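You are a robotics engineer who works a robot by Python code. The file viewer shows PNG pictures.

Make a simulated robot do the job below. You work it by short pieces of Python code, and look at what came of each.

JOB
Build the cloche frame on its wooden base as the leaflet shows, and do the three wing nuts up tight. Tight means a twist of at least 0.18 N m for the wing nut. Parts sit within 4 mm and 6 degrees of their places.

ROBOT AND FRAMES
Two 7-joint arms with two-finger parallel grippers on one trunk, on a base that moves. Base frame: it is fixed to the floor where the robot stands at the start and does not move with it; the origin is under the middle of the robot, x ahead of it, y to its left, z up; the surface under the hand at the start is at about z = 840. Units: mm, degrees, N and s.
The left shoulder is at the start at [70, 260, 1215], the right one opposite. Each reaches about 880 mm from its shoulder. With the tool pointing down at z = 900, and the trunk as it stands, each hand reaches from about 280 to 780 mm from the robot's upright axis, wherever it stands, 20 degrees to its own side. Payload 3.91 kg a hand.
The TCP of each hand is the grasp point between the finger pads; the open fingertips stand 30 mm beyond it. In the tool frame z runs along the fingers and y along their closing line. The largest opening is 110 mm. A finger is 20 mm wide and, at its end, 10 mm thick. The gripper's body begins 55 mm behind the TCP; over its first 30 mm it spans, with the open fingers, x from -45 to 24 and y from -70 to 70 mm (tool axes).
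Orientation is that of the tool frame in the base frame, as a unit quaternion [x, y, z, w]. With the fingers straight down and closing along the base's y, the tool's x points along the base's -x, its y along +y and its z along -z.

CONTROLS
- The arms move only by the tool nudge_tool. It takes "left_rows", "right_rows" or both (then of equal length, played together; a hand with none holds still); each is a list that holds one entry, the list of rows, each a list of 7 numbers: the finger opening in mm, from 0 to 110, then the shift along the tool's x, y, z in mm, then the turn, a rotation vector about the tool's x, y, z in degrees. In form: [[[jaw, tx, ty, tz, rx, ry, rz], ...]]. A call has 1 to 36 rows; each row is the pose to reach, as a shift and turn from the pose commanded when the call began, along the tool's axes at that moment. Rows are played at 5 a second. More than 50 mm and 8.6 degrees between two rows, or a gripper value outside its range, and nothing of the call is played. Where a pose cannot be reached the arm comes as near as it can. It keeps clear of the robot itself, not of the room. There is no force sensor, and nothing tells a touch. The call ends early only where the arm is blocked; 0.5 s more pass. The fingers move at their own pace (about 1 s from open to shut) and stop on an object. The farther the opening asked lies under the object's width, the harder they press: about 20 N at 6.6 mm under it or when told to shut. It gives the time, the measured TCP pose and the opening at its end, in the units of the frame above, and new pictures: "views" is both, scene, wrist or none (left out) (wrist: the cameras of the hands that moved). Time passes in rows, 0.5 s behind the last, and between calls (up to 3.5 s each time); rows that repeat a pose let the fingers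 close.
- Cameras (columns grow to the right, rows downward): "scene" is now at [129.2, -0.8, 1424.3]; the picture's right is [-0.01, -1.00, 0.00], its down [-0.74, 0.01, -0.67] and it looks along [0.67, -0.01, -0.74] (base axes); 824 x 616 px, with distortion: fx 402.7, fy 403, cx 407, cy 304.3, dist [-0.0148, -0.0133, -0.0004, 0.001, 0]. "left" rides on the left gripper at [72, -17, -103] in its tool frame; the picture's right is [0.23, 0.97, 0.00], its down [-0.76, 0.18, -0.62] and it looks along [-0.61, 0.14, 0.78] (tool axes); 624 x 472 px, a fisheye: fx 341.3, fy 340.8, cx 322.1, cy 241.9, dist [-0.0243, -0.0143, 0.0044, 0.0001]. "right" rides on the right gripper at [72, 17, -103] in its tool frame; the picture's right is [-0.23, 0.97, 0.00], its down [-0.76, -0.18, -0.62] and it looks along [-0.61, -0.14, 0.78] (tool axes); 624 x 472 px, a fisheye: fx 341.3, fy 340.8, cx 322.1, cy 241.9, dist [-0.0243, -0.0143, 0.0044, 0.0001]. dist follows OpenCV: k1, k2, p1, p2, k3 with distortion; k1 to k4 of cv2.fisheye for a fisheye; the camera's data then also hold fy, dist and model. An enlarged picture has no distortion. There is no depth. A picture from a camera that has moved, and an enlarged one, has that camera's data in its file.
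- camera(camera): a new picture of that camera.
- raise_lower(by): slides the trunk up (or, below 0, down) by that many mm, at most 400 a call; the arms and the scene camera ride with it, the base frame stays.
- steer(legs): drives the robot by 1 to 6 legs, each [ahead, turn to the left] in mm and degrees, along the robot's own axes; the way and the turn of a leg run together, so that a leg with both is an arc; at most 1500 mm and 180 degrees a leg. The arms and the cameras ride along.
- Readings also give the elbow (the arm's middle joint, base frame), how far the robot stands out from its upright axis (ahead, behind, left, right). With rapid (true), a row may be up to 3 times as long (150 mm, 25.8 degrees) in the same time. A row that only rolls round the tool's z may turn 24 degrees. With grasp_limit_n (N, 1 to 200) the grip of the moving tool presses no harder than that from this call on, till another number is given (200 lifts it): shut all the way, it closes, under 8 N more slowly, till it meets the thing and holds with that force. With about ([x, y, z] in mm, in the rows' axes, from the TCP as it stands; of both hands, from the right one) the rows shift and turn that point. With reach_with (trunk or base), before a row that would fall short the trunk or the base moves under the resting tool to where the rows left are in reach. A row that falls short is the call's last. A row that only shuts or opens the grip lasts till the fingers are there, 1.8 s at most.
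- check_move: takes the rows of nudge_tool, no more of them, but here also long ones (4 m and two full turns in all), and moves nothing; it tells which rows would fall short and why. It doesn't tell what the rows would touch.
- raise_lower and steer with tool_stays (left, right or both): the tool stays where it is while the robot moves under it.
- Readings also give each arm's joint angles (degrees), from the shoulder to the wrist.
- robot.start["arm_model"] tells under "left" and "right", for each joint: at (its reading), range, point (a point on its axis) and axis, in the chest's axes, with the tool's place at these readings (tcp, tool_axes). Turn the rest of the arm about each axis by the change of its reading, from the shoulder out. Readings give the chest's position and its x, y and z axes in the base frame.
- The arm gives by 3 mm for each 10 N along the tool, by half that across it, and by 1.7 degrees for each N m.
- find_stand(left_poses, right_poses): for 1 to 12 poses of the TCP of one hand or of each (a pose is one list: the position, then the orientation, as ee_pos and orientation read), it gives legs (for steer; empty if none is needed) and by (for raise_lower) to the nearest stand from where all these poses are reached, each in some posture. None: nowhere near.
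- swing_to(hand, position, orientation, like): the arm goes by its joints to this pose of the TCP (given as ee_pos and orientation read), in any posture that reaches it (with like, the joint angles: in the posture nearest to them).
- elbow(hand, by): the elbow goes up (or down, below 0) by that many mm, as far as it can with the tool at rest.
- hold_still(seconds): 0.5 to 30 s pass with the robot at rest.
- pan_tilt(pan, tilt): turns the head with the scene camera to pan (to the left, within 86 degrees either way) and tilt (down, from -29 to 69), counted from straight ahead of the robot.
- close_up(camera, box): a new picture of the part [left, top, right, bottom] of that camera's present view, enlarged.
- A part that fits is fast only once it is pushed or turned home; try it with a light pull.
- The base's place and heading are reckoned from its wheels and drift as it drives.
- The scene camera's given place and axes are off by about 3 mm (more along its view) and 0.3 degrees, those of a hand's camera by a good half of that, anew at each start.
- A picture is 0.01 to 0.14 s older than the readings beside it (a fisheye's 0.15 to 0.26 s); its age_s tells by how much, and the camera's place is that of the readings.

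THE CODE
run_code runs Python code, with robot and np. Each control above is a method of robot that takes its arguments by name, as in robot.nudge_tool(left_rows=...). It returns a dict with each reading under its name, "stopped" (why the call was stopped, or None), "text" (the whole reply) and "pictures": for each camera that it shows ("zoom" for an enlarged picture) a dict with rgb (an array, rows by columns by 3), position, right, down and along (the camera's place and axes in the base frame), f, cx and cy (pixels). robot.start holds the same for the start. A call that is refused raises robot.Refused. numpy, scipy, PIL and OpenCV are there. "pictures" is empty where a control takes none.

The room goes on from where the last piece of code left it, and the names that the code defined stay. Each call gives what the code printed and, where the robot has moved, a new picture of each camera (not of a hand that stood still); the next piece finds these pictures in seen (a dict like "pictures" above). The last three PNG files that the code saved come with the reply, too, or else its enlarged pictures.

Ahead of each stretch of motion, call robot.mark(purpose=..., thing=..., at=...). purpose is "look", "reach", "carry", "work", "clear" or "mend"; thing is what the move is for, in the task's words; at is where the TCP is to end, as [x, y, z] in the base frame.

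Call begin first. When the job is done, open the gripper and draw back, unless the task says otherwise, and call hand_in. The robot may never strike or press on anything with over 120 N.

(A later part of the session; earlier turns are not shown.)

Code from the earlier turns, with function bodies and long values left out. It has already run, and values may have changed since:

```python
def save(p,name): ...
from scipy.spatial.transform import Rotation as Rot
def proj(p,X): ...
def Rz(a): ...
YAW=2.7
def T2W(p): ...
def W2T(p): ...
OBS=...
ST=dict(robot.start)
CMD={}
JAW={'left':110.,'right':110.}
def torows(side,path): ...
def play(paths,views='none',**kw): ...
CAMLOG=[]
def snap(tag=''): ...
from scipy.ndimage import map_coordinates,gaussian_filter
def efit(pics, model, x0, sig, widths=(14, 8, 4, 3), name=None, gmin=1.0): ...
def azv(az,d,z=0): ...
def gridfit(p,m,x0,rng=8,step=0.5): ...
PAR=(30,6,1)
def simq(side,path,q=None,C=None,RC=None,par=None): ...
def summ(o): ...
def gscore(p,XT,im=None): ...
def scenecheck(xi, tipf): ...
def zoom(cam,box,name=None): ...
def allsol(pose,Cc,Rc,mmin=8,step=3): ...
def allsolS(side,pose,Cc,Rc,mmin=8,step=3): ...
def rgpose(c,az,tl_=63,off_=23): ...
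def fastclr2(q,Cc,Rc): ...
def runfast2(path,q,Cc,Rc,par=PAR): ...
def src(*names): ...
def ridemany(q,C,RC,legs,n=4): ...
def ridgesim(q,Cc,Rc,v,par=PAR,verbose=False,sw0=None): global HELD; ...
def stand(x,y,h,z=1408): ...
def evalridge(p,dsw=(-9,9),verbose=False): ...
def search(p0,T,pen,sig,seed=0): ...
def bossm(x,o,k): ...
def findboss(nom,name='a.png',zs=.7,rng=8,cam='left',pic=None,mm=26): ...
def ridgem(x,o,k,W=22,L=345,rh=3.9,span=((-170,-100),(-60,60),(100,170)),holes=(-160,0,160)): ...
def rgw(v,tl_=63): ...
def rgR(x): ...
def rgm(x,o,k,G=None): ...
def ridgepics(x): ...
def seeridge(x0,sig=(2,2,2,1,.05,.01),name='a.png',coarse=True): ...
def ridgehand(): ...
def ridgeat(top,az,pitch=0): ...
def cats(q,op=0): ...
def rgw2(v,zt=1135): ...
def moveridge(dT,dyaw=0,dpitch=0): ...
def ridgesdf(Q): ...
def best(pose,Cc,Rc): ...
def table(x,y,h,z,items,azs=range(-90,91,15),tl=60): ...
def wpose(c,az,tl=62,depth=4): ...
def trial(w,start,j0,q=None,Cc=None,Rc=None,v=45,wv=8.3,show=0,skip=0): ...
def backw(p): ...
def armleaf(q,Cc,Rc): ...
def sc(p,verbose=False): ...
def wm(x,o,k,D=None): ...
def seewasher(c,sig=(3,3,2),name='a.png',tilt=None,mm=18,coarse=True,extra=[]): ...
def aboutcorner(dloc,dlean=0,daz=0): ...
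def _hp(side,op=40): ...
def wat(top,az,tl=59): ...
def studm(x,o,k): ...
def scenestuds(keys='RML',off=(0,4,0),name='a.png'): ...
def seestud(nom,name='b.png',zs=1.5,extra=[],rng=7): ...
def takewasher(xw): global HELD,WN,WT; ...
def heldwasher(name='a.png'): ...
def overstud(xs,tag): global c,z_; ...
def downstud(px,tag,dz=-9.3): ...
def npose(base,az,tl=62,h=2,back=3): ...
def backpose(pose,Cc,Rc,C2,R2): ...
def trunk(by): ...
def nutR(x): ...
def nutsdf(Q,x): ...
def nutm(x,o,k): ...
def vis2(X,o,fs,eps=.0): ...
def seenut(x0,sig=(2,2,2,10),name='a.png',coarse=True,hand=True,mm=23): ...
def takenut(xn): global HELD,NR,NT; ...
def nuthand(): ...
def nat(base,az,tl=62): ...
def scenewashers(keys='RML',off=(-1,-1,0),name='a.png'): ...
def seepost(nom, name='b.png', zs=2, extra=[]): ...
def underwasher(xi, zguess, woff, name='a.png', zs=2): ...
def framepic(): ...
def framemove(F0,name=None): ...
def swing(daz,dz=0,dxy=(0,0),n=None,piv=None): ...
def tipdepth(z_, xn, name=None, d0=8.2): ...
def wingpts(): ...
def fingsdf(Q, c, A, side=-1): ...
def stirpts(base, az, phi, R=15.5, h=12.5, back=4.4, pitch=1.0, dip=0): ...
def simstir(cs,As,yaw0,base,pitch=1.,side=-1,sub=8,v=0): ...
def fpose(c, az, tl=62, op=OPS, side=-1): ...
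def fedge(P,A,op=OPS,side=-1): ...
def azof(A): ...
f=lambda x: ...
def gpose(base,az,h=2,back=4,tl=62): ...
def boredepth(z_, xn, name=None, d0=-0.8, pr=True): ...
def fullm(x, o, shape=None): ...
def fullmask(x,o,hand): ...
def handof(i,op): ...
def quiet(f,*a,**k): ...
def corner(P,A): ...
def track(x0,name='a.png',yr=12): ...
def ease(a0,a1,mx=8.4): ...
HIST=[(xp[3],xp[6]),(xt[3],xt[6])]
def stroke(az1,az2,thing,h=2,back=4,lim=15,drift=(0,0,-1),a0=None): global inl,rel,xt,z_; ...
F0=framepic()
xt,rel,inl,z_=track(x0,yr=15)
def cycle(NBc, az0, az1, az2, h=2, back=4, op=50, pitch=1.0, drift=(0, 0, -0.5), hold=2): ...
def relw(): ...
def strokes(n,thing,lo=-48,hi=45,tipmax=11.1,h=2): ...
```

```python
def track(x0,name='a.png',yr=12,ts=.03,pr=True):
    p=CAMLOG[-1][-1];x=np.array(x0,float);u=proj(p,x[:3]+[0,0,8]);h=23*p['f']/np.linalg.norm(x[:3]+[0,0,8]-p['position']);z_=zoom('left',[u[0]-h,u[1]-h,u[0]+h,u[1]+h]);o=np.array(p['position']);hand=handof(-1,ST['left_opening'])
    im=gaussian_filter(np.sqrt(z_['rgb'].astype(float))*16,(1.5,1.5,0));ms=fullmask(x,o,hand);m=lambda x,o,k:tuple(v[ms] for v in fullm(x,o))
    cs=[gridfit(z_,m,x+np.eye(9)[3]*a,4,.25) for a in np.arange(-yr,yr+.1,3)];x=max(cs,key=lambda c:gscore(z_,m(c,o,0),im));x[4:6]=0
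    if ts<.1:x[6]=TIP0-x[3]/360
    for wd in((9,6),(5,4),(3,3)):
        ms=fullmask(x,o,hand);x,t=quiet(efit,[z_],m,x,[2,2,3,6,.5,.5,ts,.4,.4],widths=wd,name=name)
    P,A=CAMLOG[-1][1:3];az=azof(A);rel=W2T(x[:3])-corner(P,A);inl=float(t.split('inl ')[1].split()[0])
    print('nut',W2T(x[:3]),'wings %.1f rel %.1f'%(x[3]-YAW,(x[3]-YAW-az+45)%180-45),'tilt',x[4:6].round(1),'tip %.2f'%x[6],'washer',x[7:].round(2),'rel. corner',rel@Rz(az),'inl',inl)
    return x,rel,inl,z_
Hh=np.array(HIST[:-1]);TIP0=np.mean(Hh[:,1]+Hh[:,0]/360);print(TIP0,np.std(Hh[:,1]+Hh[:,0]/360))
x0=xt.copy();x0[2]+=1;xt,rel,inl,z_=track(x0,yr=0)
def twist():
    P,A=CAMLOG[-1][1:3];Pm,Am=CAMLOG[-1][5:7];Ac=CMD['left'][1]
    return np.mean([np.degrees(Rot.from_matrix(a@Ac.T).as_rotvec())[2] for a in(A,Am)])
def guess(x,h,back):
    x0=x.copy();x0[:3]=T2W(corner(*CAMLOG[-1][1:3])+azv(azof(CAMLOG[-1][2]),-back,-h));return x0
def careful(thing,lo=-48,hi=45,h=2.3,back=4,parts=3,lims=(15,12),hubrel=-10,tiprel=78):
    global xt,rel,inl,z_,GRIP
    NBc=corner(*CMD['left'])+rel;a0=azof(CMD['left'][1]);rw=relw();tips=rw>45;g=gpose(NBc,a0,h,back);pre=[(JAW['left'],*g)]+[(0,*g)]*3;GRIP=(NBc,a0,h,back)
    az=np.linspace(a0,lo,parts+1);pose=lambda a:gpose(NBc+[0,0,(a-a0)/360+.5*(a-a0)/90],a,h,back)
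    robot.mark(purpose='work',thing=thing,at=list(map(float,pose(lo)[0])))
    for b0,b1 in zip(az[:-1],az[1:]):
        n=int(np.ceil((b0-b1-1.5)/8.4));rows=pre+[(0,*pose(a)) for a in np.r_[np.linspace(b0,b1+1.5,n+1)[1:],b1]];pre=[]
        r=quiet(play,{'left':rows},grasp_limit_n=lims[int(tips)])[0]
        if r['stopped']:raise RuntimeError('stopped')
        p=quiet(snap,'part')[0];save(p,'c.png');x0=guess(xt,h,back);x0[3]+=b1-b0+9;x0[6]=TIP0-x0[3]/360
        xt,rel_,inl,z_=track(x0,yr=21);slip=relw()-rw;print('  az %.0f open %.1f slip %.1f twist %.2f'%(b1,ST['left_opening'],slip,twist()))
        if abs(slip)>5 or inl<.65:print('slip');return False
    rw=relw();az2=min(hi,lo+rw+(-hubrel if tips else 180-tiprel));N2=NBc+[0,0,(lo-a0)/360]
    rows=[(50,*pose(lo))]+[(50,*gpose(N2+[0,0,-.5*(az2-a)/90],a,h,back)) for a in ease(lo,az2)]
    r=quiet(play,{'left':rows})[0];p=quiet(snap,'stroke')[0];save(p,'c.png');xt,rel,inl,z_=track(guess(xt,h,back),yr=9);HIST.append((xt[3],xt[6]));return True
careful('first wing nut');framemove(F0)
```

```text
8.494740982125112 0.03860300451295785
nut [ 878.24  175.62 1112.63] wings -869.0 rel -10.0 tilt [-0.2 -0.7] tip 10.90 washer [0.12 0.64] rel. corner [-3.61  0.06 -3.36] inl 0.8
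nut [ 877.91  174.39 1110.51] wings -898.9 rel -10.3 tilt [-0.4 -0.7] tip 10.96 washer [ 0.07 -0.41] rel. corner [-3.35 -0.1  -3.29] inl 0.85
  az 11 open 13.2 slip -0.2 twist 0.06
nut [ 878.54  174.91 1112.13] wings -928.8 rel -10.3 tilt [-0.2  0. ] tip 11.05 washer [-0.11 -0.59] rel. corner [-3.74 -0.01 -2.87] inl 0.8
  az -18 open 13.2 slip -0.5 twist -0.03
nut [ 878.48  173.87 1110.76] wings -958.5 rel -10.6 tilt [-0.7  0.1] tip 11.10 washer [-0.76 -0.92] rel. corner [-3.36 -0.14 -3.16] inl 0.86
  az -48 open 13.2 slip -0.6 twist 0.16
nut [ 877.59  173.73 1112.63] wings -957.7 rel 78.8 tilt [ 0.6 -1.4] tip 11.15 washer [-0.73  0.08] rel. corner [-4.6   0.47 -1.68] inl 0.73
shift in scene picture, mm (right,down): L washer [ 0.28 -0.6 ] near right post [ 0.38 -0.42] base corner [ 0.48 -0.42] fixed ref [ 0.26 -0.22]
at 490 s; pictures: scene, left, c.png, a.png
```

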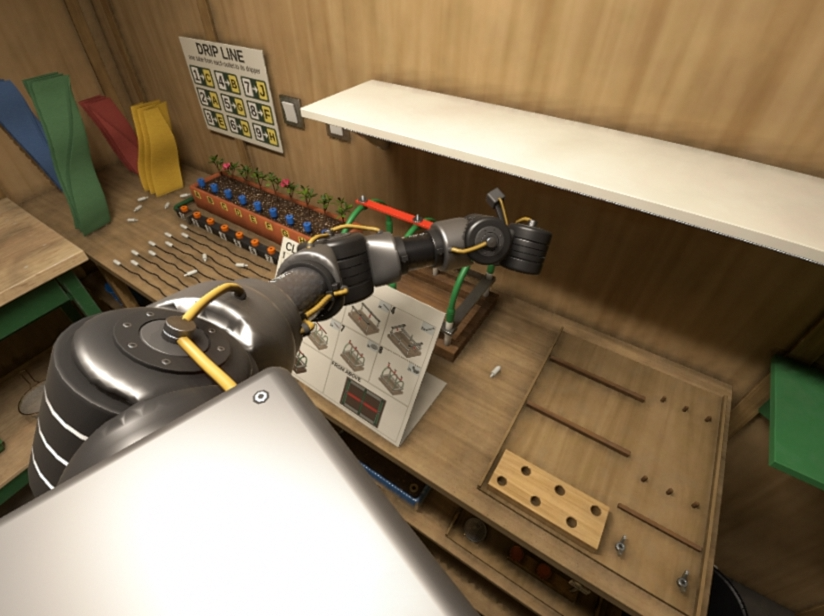

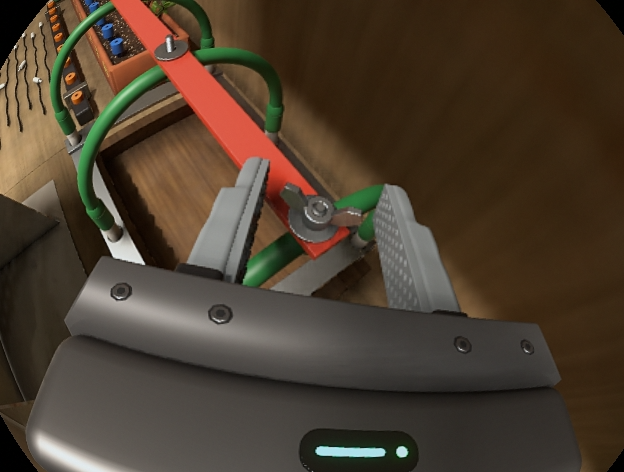

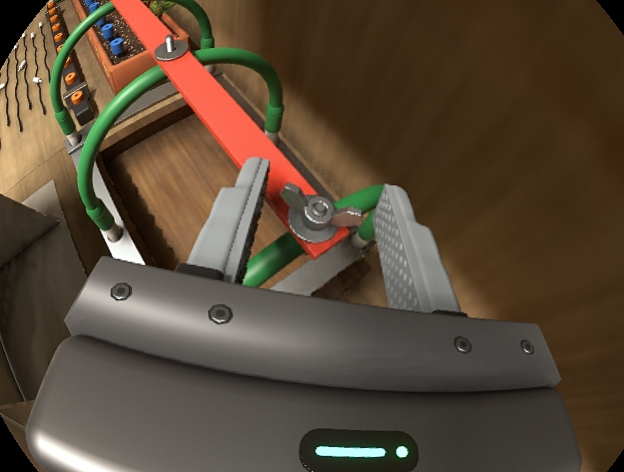

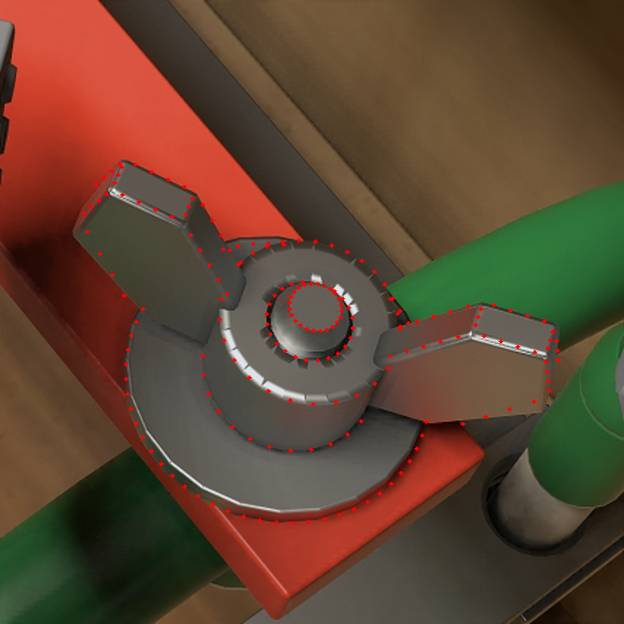

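```python
for i in range(2):
    if not careful('first wing nut'):break
framemove(F0)
```

```text
nut [ 877.7   173.57 1112.86] wings -988.8 rel 78.2 tilt [ 0.1 -0.3] tip 11.25 washer [-0.17  0.34] rel. corner [-4.35  0.25 -1.82] inl 0.85
  az 13 open 36.6 slip -0.6 twist -0.00
nut [ 877.42  174.71 1112.18] wings -1018.9 rel 78.7 tilt [ 0.9 -0.1] tip 11.33 washer [-0.27  0.73] rel. corner [-4.52  0.49 -1.61] inl 0.85
  az -17 open 36.6 slip -0.2 twist 0.10
nut [ 877.85  175.24 1112.92] wings -1048.9 rel 78.9 tilt [ 1.  -0.6] tip 11.42 washer [-0.17  0.7 ] rel. corner [-4.56  0.47 -1.52] inl 0.82
  az -48 open 36.6 slip 0.3 twist 0.21
nut [ 878.07  172.92 1112.07] wings -1048.7 rel -9.5 tilt [1.1 0.3] tip 11.44 washer [0.04 0.67] rel. corner [-3.77 -0.97 -1.86] inl 0.84
nut [ 878.96  173.79 1111.27] wings -1079.6 rel -11.0 tilt [-0.5 -0. ] tip 11.45 washer [0.29 0.18] rel. corner [-4.03 -0.05 -3.2 ] inl 0.85
  az 11 open 13.0 slip -1.1 twist 0.12
nut [ 879.27  173.78 1112.46] wings -1109.7 rel -11.4 tilt [ 0.1 -0.1] tip 11.55 washer [ 0.06 -0.88] rel. corner [-4.05  0.06 -3.25] inl 0.83
  az -18 open 13.0 slip -1.5 twist 0.01
nut [ 878.65  174.68 1110.42] wings -1139.8 rel -11.7 tilt [-0.5  0.3] tip 11.65 washer [-0.86 -1.02] rel. corner [-3.81 -0.09 -3.56] inl 0.84
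  az -48 open 13.0 slip -1.9 twist -0.08
nut [ 877.82  175.1  1110.26] wings -1138.1 rel 79.7 tilt [ 0.1 -0.7] tip 11.65 washer [-0.94 -0.04] rel. corner [-3.78  0.89 -2.76] inl 0.79
shift in scene picture, mm (right,down): L washer [-0.25  0.92] near right post [-0.27  0.98] base corner [-0.3   0.93] fixed ref [-0.39  0.83]
at 509 s; pictures: scene, c.png, a.png
```

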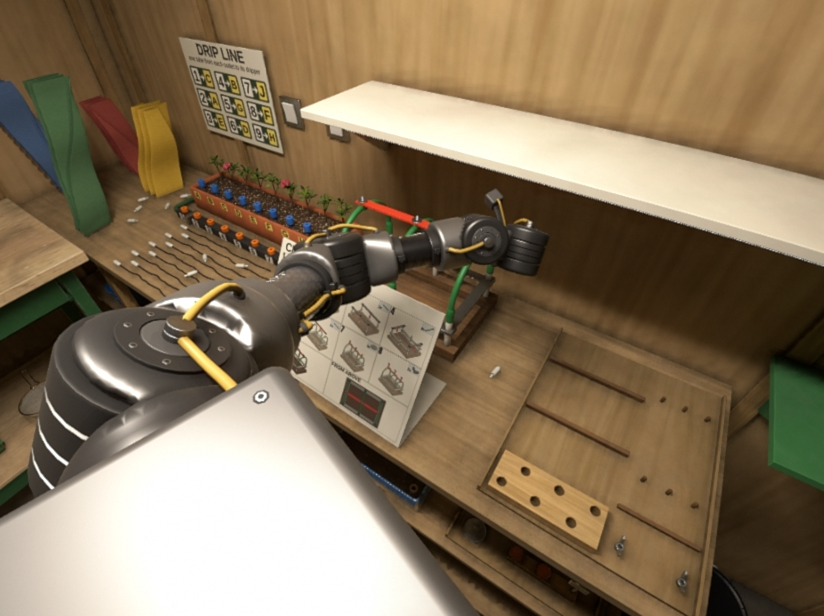

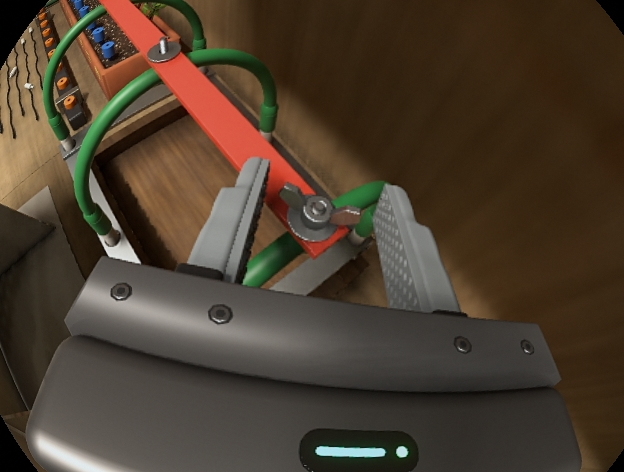

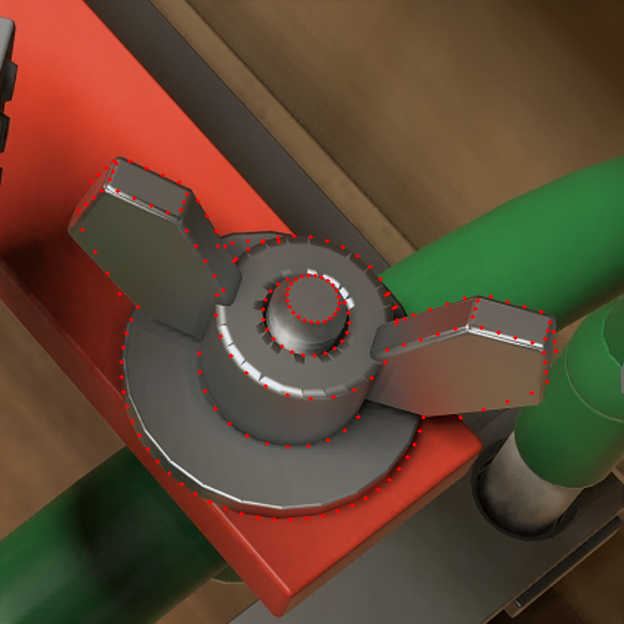

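```python
for i in range(2):
    if not careful('first wing nut'):break
framemove(F0)
```

```text
nut [ 877.75  173.86 1111.84] wings -1169.2 rel 78.5 tilt [ 0.2 -0.1] tip 11.72 washer [-0.18  0.13] rel. corner [-4.5  -0.02 -1.85] inl 0.88
  az 12 open 36.7 slip -1.0 twist 0.13
nut [ 876.75  175.77 1110.87] wings -1199.4 rel 78.8 tilt [ 0.5 -0.2] tip 11.81 washer [-0.59  0.13] rel. corner [-4.53  0.41 -1.77] inl 0.85
  az -18 open 36.7 slip -1.2 twist -0.06
nut [ 878.75  176.05 1110.42] wings -1228.7 rel 79.2 tilt [ 0.7 -0.5] tip 11.90 washer [-0.89  0.02] rel. corner [-4.57  0.44 -1.66] inl 0.84
  az -48 open 36.7 slip -0.5 twist -0.00
nut [ 877.92  175.44 1112.41] wings -1228.3 rel -9.2 tilt [ 0.5 -0. ] tip 11.91 washer [-0.72 -0.06] rel. corner [-3.37  0.93 -1.78] inl 0.85
nut [ 878.58  175.66 1110.73] wings -1258.3 rel -9.9 tilt [ 0.8 -0.6] tip 11.95 washer [-0.42 -1.06] rel. corner [-3.44  0.05 -3.78] inl 0.77
  az 12 open 12.8 slip -0.3 twist 0.05
nut [ 879.16  176.3  1111.27] wings -1288.6 rel -10.4 tilt [-1.  -0.1] tip 12.01 washer [-0.65 -0.46] rel. corner [-3.55 -0.14 -3.72] inl 0.86
  az -18 open 12.8 slip -0.8 twist -0.10
nut [ 875.63  177.33 1111.2 ] wings -1291.4 rel 16.4 tilt [-0.3 -0.4] tip 12.06 washer [-0.78 -0.35] rel. corner [-5.42  0.24 -2.57] inl 0.86
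  az -48 open 12.6 slip 26.1 twist 0.12
slip
shift in scene picture, mm (right,down): L washer [0.79 0.45] near right post [0.11 1.04] base corner [-1.03  0.39] fixed ref [0.03 0.88]
at 525 s; pictures: scene, left, c.png, a.png
```

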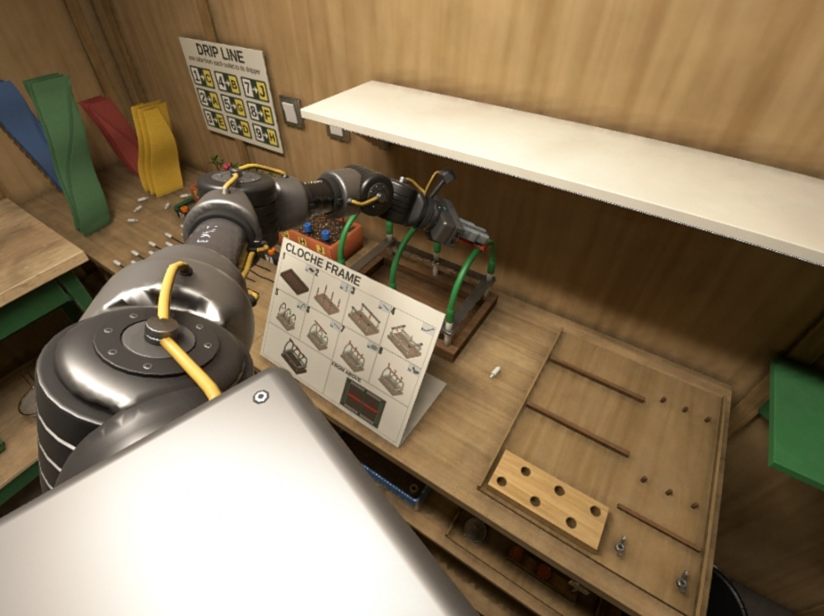

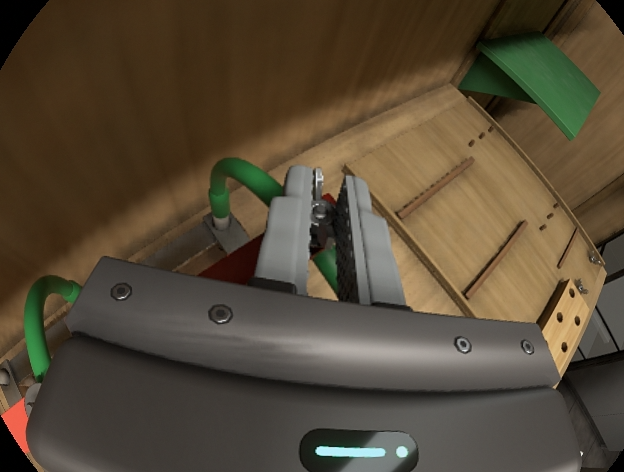

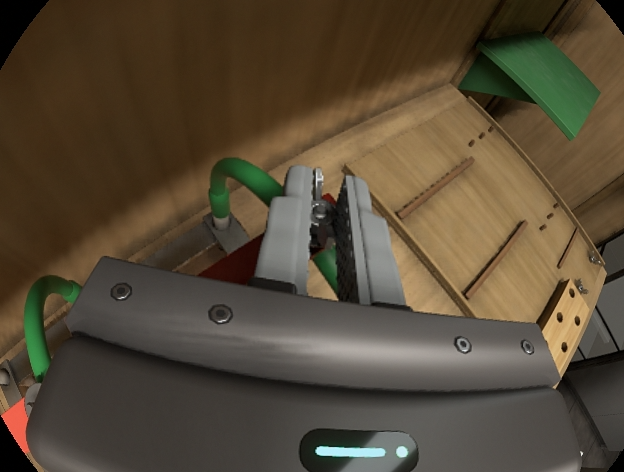

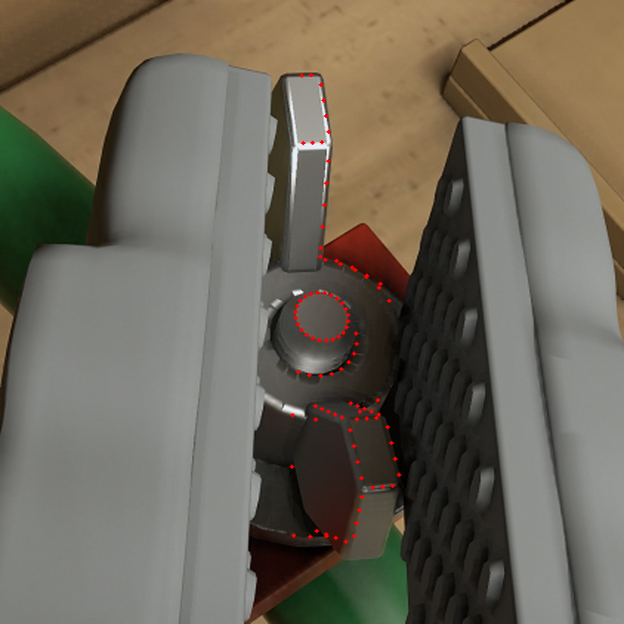

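```python
NBc,a0,h,back=GRIP;pose=lambda a:gpose(NBc+[0,0,(-48-a0)/360+.5*(-48-a0)/90],a,h,back)
for azt in(-56,-60,-66):
    rows=[(0,*pose(a)) for a in np.linspace(-48,azt,5)[1:]]
    for par in(PAR,'th'):
        o_=simq('left',rows,None,None,None,par);print(azt,summ(o_),o_[-1][0].round(),cats(o_[-1][0],14))
    print(robot.check_move(left_rows=[torows('left',rows)])['text'])
for azt in(60,70):
    rows=[(50,*pose(a)) for a in ease(-48,azt)]
    for par in(PAR,'th'):
        o_=simq('left',rows,None,None,None,par);print(azt,summ(o_),o_[-1][0].round(),cats(o_[-1][0],50))
    print(robot.check_move(left_rows=[torows('left',rows)])['text'])
framemove(F0,'b.png')
```

```text
-56 4fing/ridge e0 j7:52 dq3 sw12 [  67.   60.  -79.   55.  -26.   37. -120.] arm 38/shelf fing 4/ridge body 23/ridge cam 17/lamp
-56 4fing/ridge e0 j7:51 dq3 sw11 [  67.   60.  -78.   55.  -26.   36. -120.] arm 38/shelf fing 4/ridge body 23/ridge cam 17/lamp
every row is in reach
-60 4fing/ridge e0 j4:46 dq5 sw15 [  70.   58.  -82.   49.  -29.   44. -124.] arm 30/lamp fing 3/hoopR body 19/ridge cam 17/lamp
-60 4fing/ridge e0 j4:46 dq5 sw15 [  70.   58.  -82.   49.  -29.   43. -124.] arm 30/lamp fing 3/hoopR body 19/ridge cam 17/lamp
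every row is in reach
-66 4fing/ridge e0 j4:34 dq9 sw26 [  74.   53.  -91.   37.  -31.   56. -129.] arm 13/shelf fing 3/hoopR body 15/ridge cam 17/lamp
-66 4fing/ridge e0 j4:34 dq9 sw26 [  74.   52.  -91.   37.  -31.   56. -129.] arm 13/shelf fing 3/hoopR body 15/ridge cam 17/lamp
every row is in reach
60 4fing/ridge e0 j6:14 dq12 sw-22 [  58.   32.  -53.   64.  -23. -101.  -66.] arm 31/lamp fing 10/ridge body 68/ridge cam 17/lamp
60 4fing/ridge e0 j6:14 dq12 sw-21 [  59.   31.  -50.   62.  -36. -100.  -55.] arm 30/lamp fing 10/ridge body 68/ridge cam 17/lamp
every row is in reach
70 4fing/ridge e0 j6:11 dq12 sw-23 [  62.   27.  -54.   52.  -19. -104.  -64.] arm 24/lamp fing 12/ridge body 69/ridge cam 17/lamp
70 4fing/ridge e0 j6:11 dq12 sw-21 [  62.   26.  -52.   50.  -30. -103.  -56.] arm 17/shelf fing 12/ridge body 69/ridge cam 17/lamp
every row is in reach
shift in scene picture, mm (right,down): L washer [0.79 0.45] near right post [0.11 1.04] base corner [-1.03  0.39] fixed ref [0.02 0.88]
at 525 s; pictures: scene, f2.png, f3.png, b.png
```

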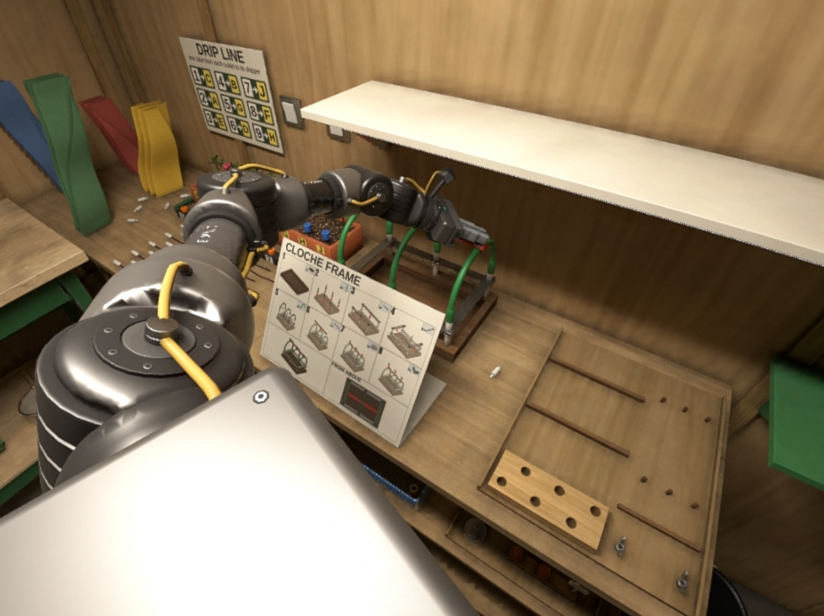

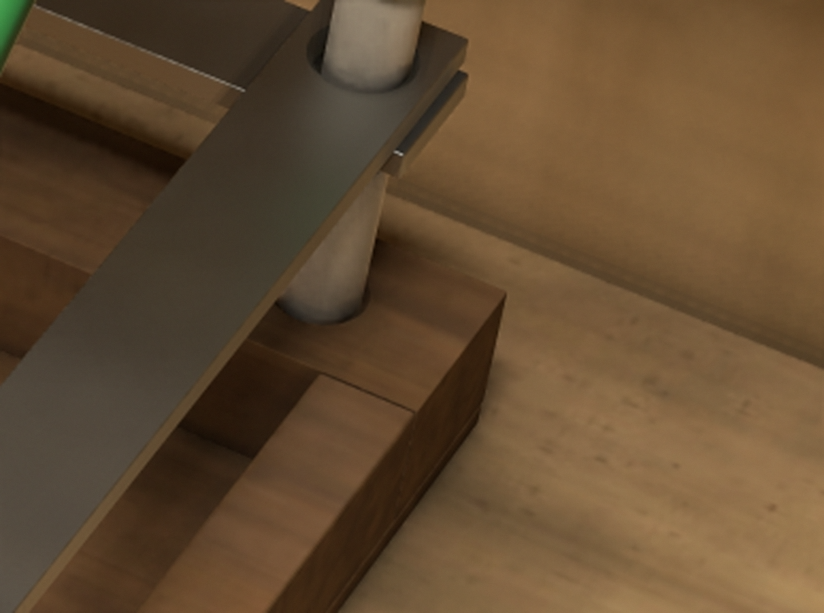

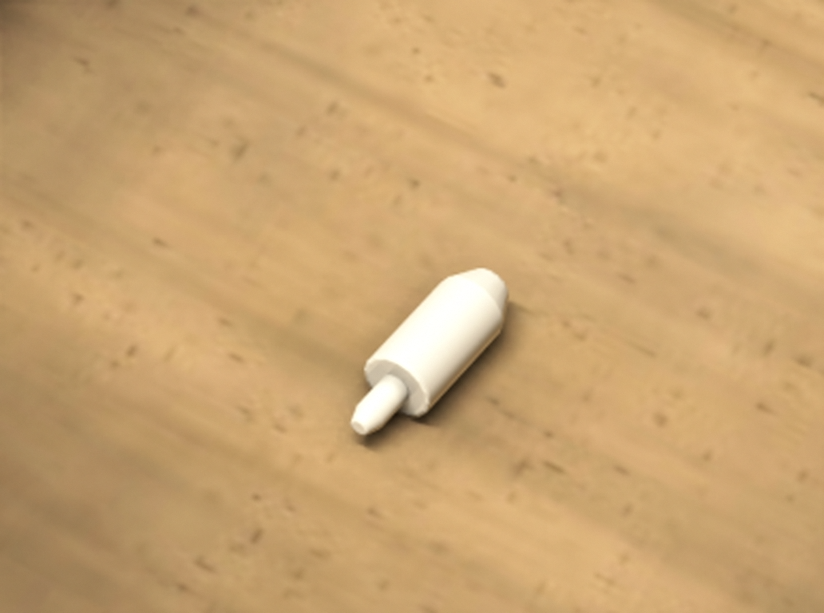

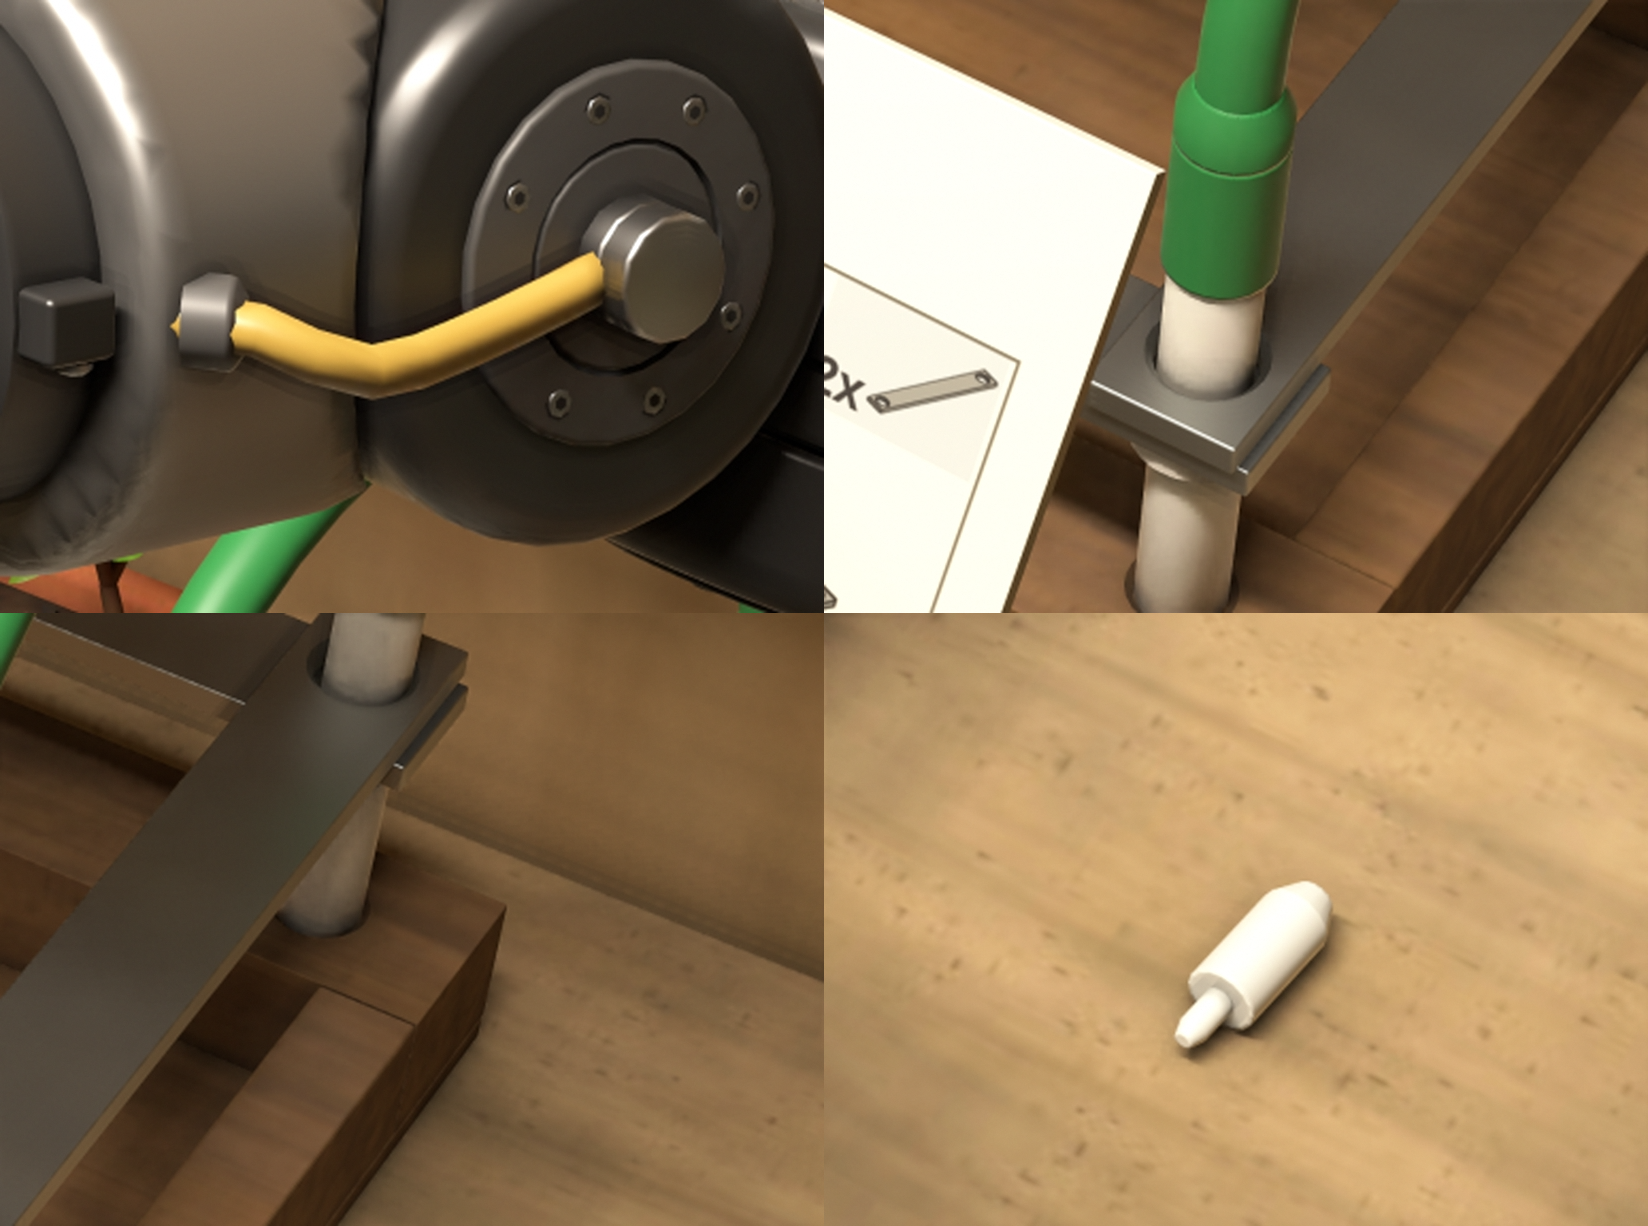

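```python
rows=[(0,*pose(a)) for a in(-48,-50,-52.5,-55,-57,-58,-58)]
robot.mark(purpose='work',thing='first wing nut',at=list(map(float,rows[-1][1])))
r=play({'left':rows},grasp_limit_n=20)
p=snap('tighten');save(p,'c.png');x0=guess(xt,2.5,5.4);x0[3]-=3
xt,rel_,inl,z_=track(x0,yr=9);print('open',ST['left_opening'],'twist',twist());framemove(F0)
```

```text
t 526.2 left tipT [ 884.84  168.05 1122.56] err [-0.98  2.07  2.15] [0.31, -0.24, 0.54] open 12.6 q [68.2, 59.8, -79.9, 53.6, -27.2, 38.8, -121.4] sw 13 clr (3.1, 'fing', 'hoopR') cz 1408.4 stopped None
cam-cmd [-1.17  1.66  2.84] [ 0.16 -0.17  0.44] cam-meas [-0.19 -0.42  0.69] [-0.15  0.08 -0.11]
nut [ 877.58  176.85 1111.57] wings -1300.0 rel 17.4 tilt [-0.4  0.2] tip 12.04 washer [-0.55 -0.19] rel. corner [-5.46  0.14 -2.74] inl 0.81
open 12.6 twist 0.49034174648200374
shift in scene picture, mm (right,down): L washer [0.61 1.69] near right post [0.24 1.09] base corner [-1.1   0.34] fixed ref [0.13 0.9 ]
at 526 s; pictures: scene, left, c.png, a.png
```

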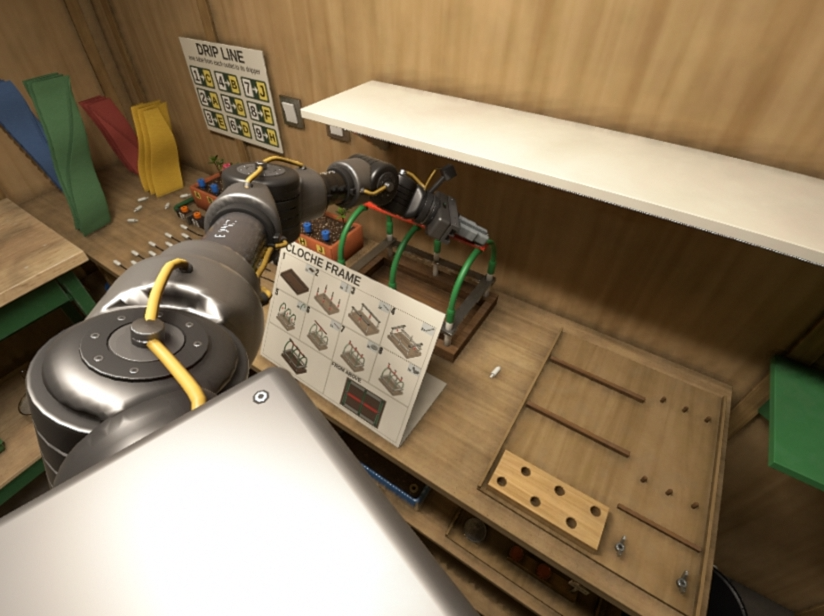

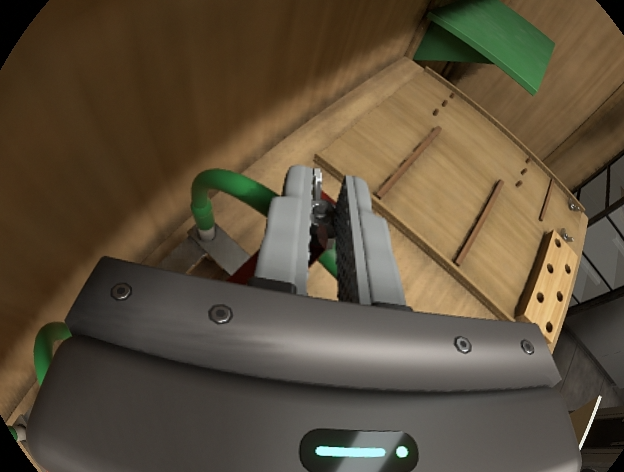

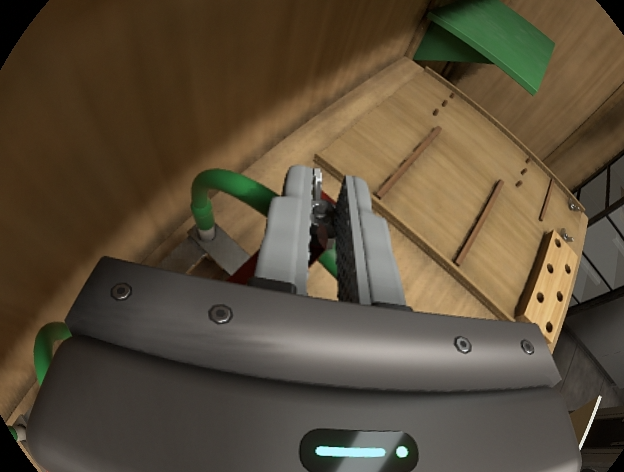

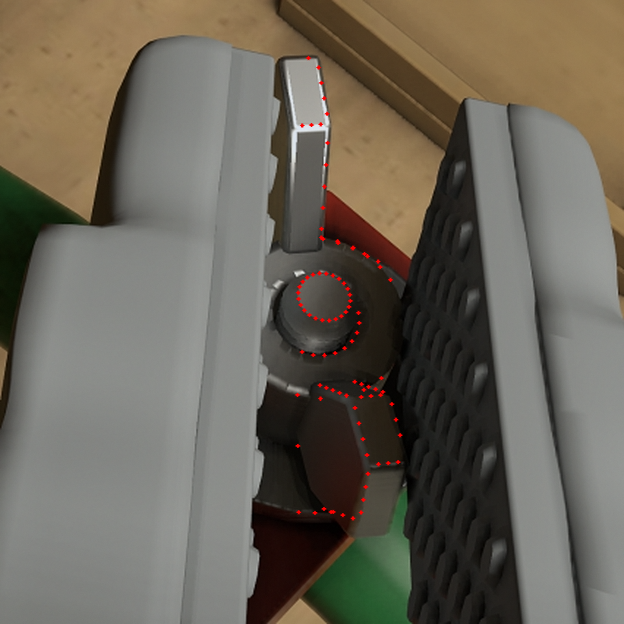

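```python
rows=[(0,*pose(a)) for a in(-59.5,-61,-62.5,-63,-63)];ok=True
for par in(PAR,'th'):
    o_=simq('left',rows,None,None,None,par);print(summ(o_),o_[-1][0].round(),cats(o_[-1][0],14))
print(cats(np.array(ST['left_joint angles']),14),ST['left_elbow'])
print(robot.check_move(left_rows=[torows('left',rows)])['text'])
```

```text
4fing/ridge e0 j4:41 dq2 sw20 [  72.   55.  -86.   44.  -29.   49. -126.] arm 23/shelf fing 3/hoopR body 16/ridge cam 17/lamp
4fing/ridge e0 j4:41 dq2 sw20 [  72.   56.  -87.   44.  -29.   49. -126.] arm 23/shelf fing 3/hoopR body 16/ridge cam 17/lamp
arm 34/shelf fing 3/hoopR body 24/ridge cam 15/lamp [478.7, 375.3, 1334.3]
every row is in reach
at 526 s; pictures: scene
```

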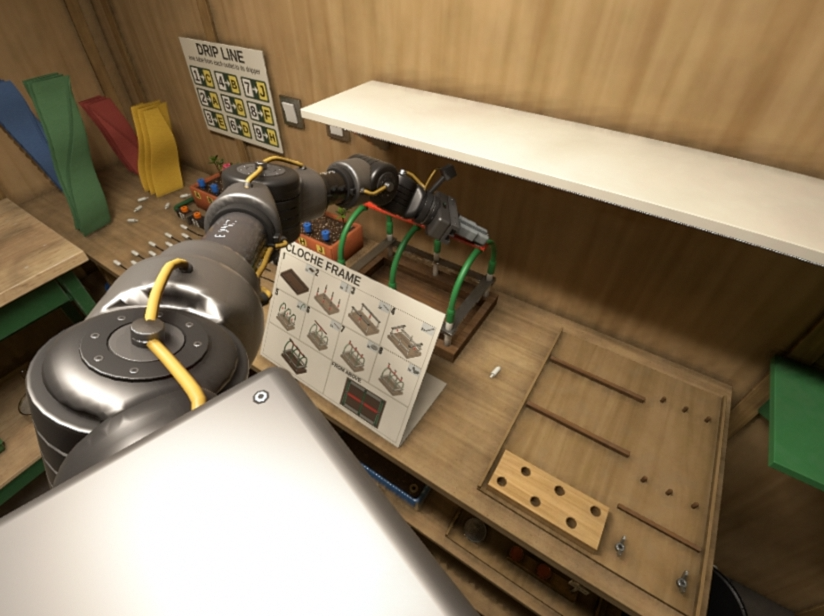

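```python
r=play({'left':rows},grasp_limit_n=20)
p=snap('tighten');save(p,'c.png');x0=guess(xt,2.7,5.4);x0[3]-=3
xt,rel_,inl,z_=track(x0,yr=6);print('open',ST['left_opening'],'twist',twist());framemove(F0)
```

```text
t 527.2 left tipT [ 884.33  168.43 1123.32] err [-0.69  3.08  2.85] [0.09, -0.19, 0.35] open 12.6 q [72.2, 56.2, -86.1, 44.5, -29.3, 48.8, -125.7] sw 20 clr (2.5, 'fing', 'hoopR') cz 1408.5 stopped None
cam-cmd [-1.81  2.08  3.06] [ 0.03 -0.19  0.3 ] cam-meas [-1.12 -1.    0.21] [-0.06 -0.   -0.05]
nut [ 876.99  177.52 1112.13] wings -1304.9 rel 17.7 tilt [-0.3  0.2] tip 12.03 washer [-0.44 -0.26] rel. corner [-5.72  0.21 -2.44] inl 0.85
open 12.6 twist 0.32828273599647206
shift in scene picture, mm (right,down): L washer [0.83 0.84] near right post [0.15 1.  ] base corner [-1.14  0.16] fixed ref [-0.01  0.88]
at 527 s; pictures: scene, left, c.png, a.png
```

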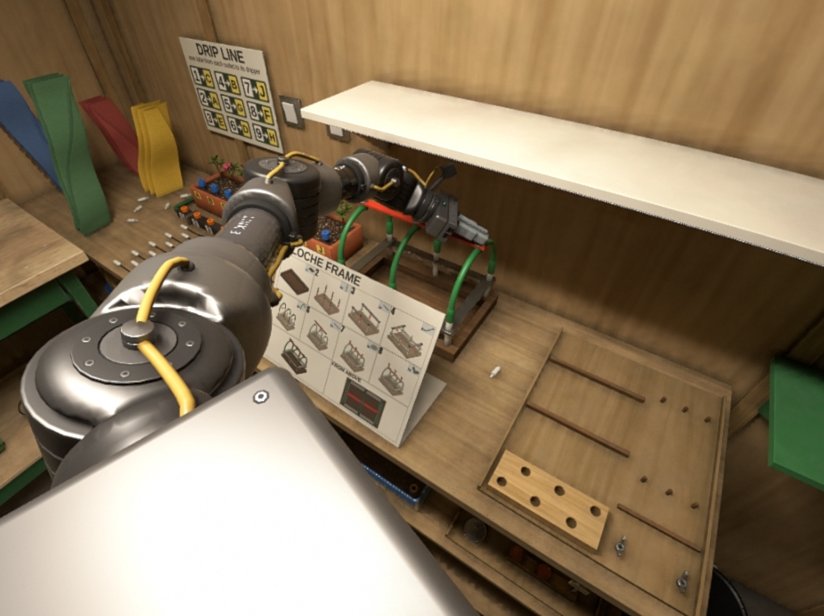

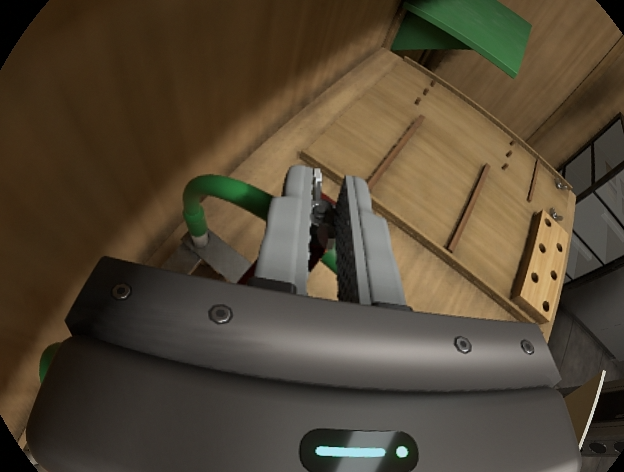

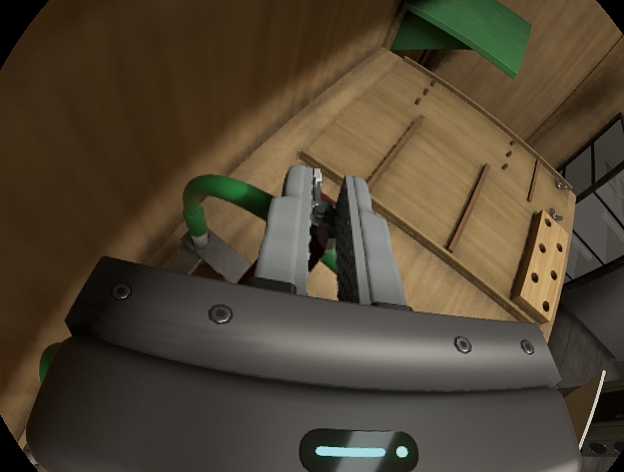

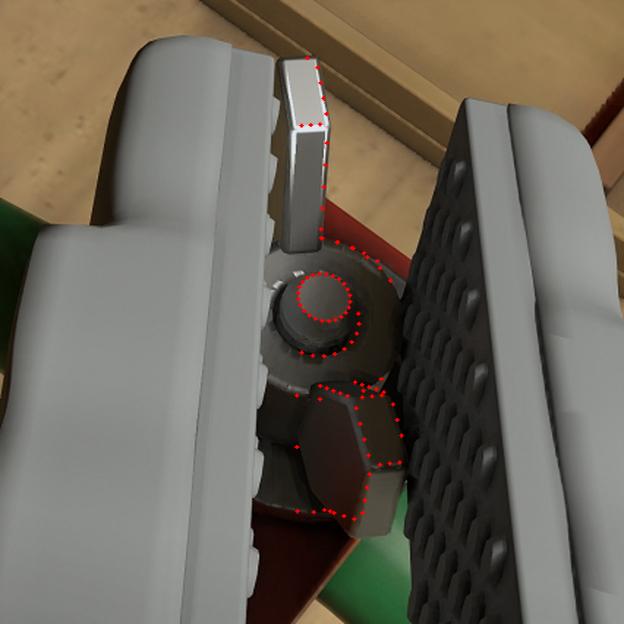

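```python
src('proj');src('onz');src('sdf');print({k:v for k,v in OBS.items()} if isinstance(OBS,dict) else OBS)
PA=CAMLOG[-1];ZA=[robot.camera(camera='left')['pictures']['left'] for _ in range(3)]
r=play({'left':[(50,*CMD['left']),(50,*CMD['left'])]})
p=snap('released');ZB=[robot.camera(camera='left')['pictures']['left'] for _ in range(3)];print('twist',twist())
x0=guess(xt,2.7,5.4);xr,rel,inl,z_=track(x0,yr=6);framemove(F0)
```

```text
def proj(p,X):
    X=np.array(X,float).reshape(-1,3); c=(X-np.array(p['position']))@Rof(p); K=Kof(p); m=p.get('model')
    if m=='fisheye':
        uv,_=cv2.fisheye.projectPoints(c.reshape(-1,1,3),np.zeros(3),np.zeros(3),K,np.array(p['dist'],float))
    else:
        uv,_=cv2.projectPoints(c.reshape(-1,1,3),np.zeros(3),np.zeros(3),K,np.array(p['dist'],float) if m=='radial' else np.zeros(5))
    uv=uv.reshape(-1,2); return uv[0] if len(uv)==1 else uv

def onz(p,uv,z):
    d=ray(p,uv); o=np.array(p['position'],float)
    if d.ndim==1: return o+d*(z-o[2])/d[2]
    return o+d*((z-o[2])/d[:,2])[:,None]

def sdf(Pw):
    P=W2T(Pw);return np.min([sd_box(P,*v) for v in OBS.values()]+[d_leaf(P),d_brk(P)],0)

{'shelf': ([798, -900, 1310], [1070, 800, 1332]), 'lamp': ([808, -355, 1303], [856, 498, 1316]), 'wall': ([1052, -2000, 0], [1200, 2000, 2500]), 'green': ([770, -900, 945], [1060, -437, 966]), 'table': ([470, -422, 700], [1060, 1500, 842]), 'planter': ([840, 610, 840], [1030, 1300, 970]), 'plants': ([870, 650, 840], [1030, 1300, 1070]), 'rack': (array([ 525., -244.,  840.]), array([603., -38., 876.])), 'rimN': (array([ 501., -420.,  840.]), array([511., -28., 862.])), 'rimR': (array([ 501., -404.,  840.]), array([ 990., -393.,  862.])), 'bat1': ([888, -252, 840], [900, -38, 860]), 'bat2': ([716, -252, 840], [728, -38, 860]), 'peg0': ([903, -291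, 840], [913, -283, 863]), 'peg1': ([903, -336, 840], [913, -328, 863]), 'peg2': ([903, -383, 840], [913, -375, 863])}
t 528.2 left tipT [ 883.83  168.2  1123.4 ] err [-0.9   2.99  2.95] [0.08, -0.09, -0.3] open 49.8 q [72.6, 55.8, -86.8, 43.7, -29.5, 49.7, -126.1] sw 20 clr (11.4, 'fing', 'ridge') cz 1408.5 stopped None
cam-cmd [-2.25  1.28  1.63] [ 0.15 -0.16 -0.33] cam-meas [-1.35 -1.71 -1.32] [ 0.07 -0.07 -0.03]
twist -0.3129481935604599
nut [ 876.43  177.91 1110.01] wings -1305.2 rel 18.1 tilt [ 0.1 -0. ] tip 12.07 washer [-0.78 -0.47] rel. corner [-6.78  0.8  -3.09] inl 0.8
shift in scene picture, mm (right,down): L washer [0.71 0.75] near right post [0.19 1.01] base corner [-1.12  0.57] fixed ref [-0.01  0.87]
at 528 s; pictures: scene, left, a.png
```

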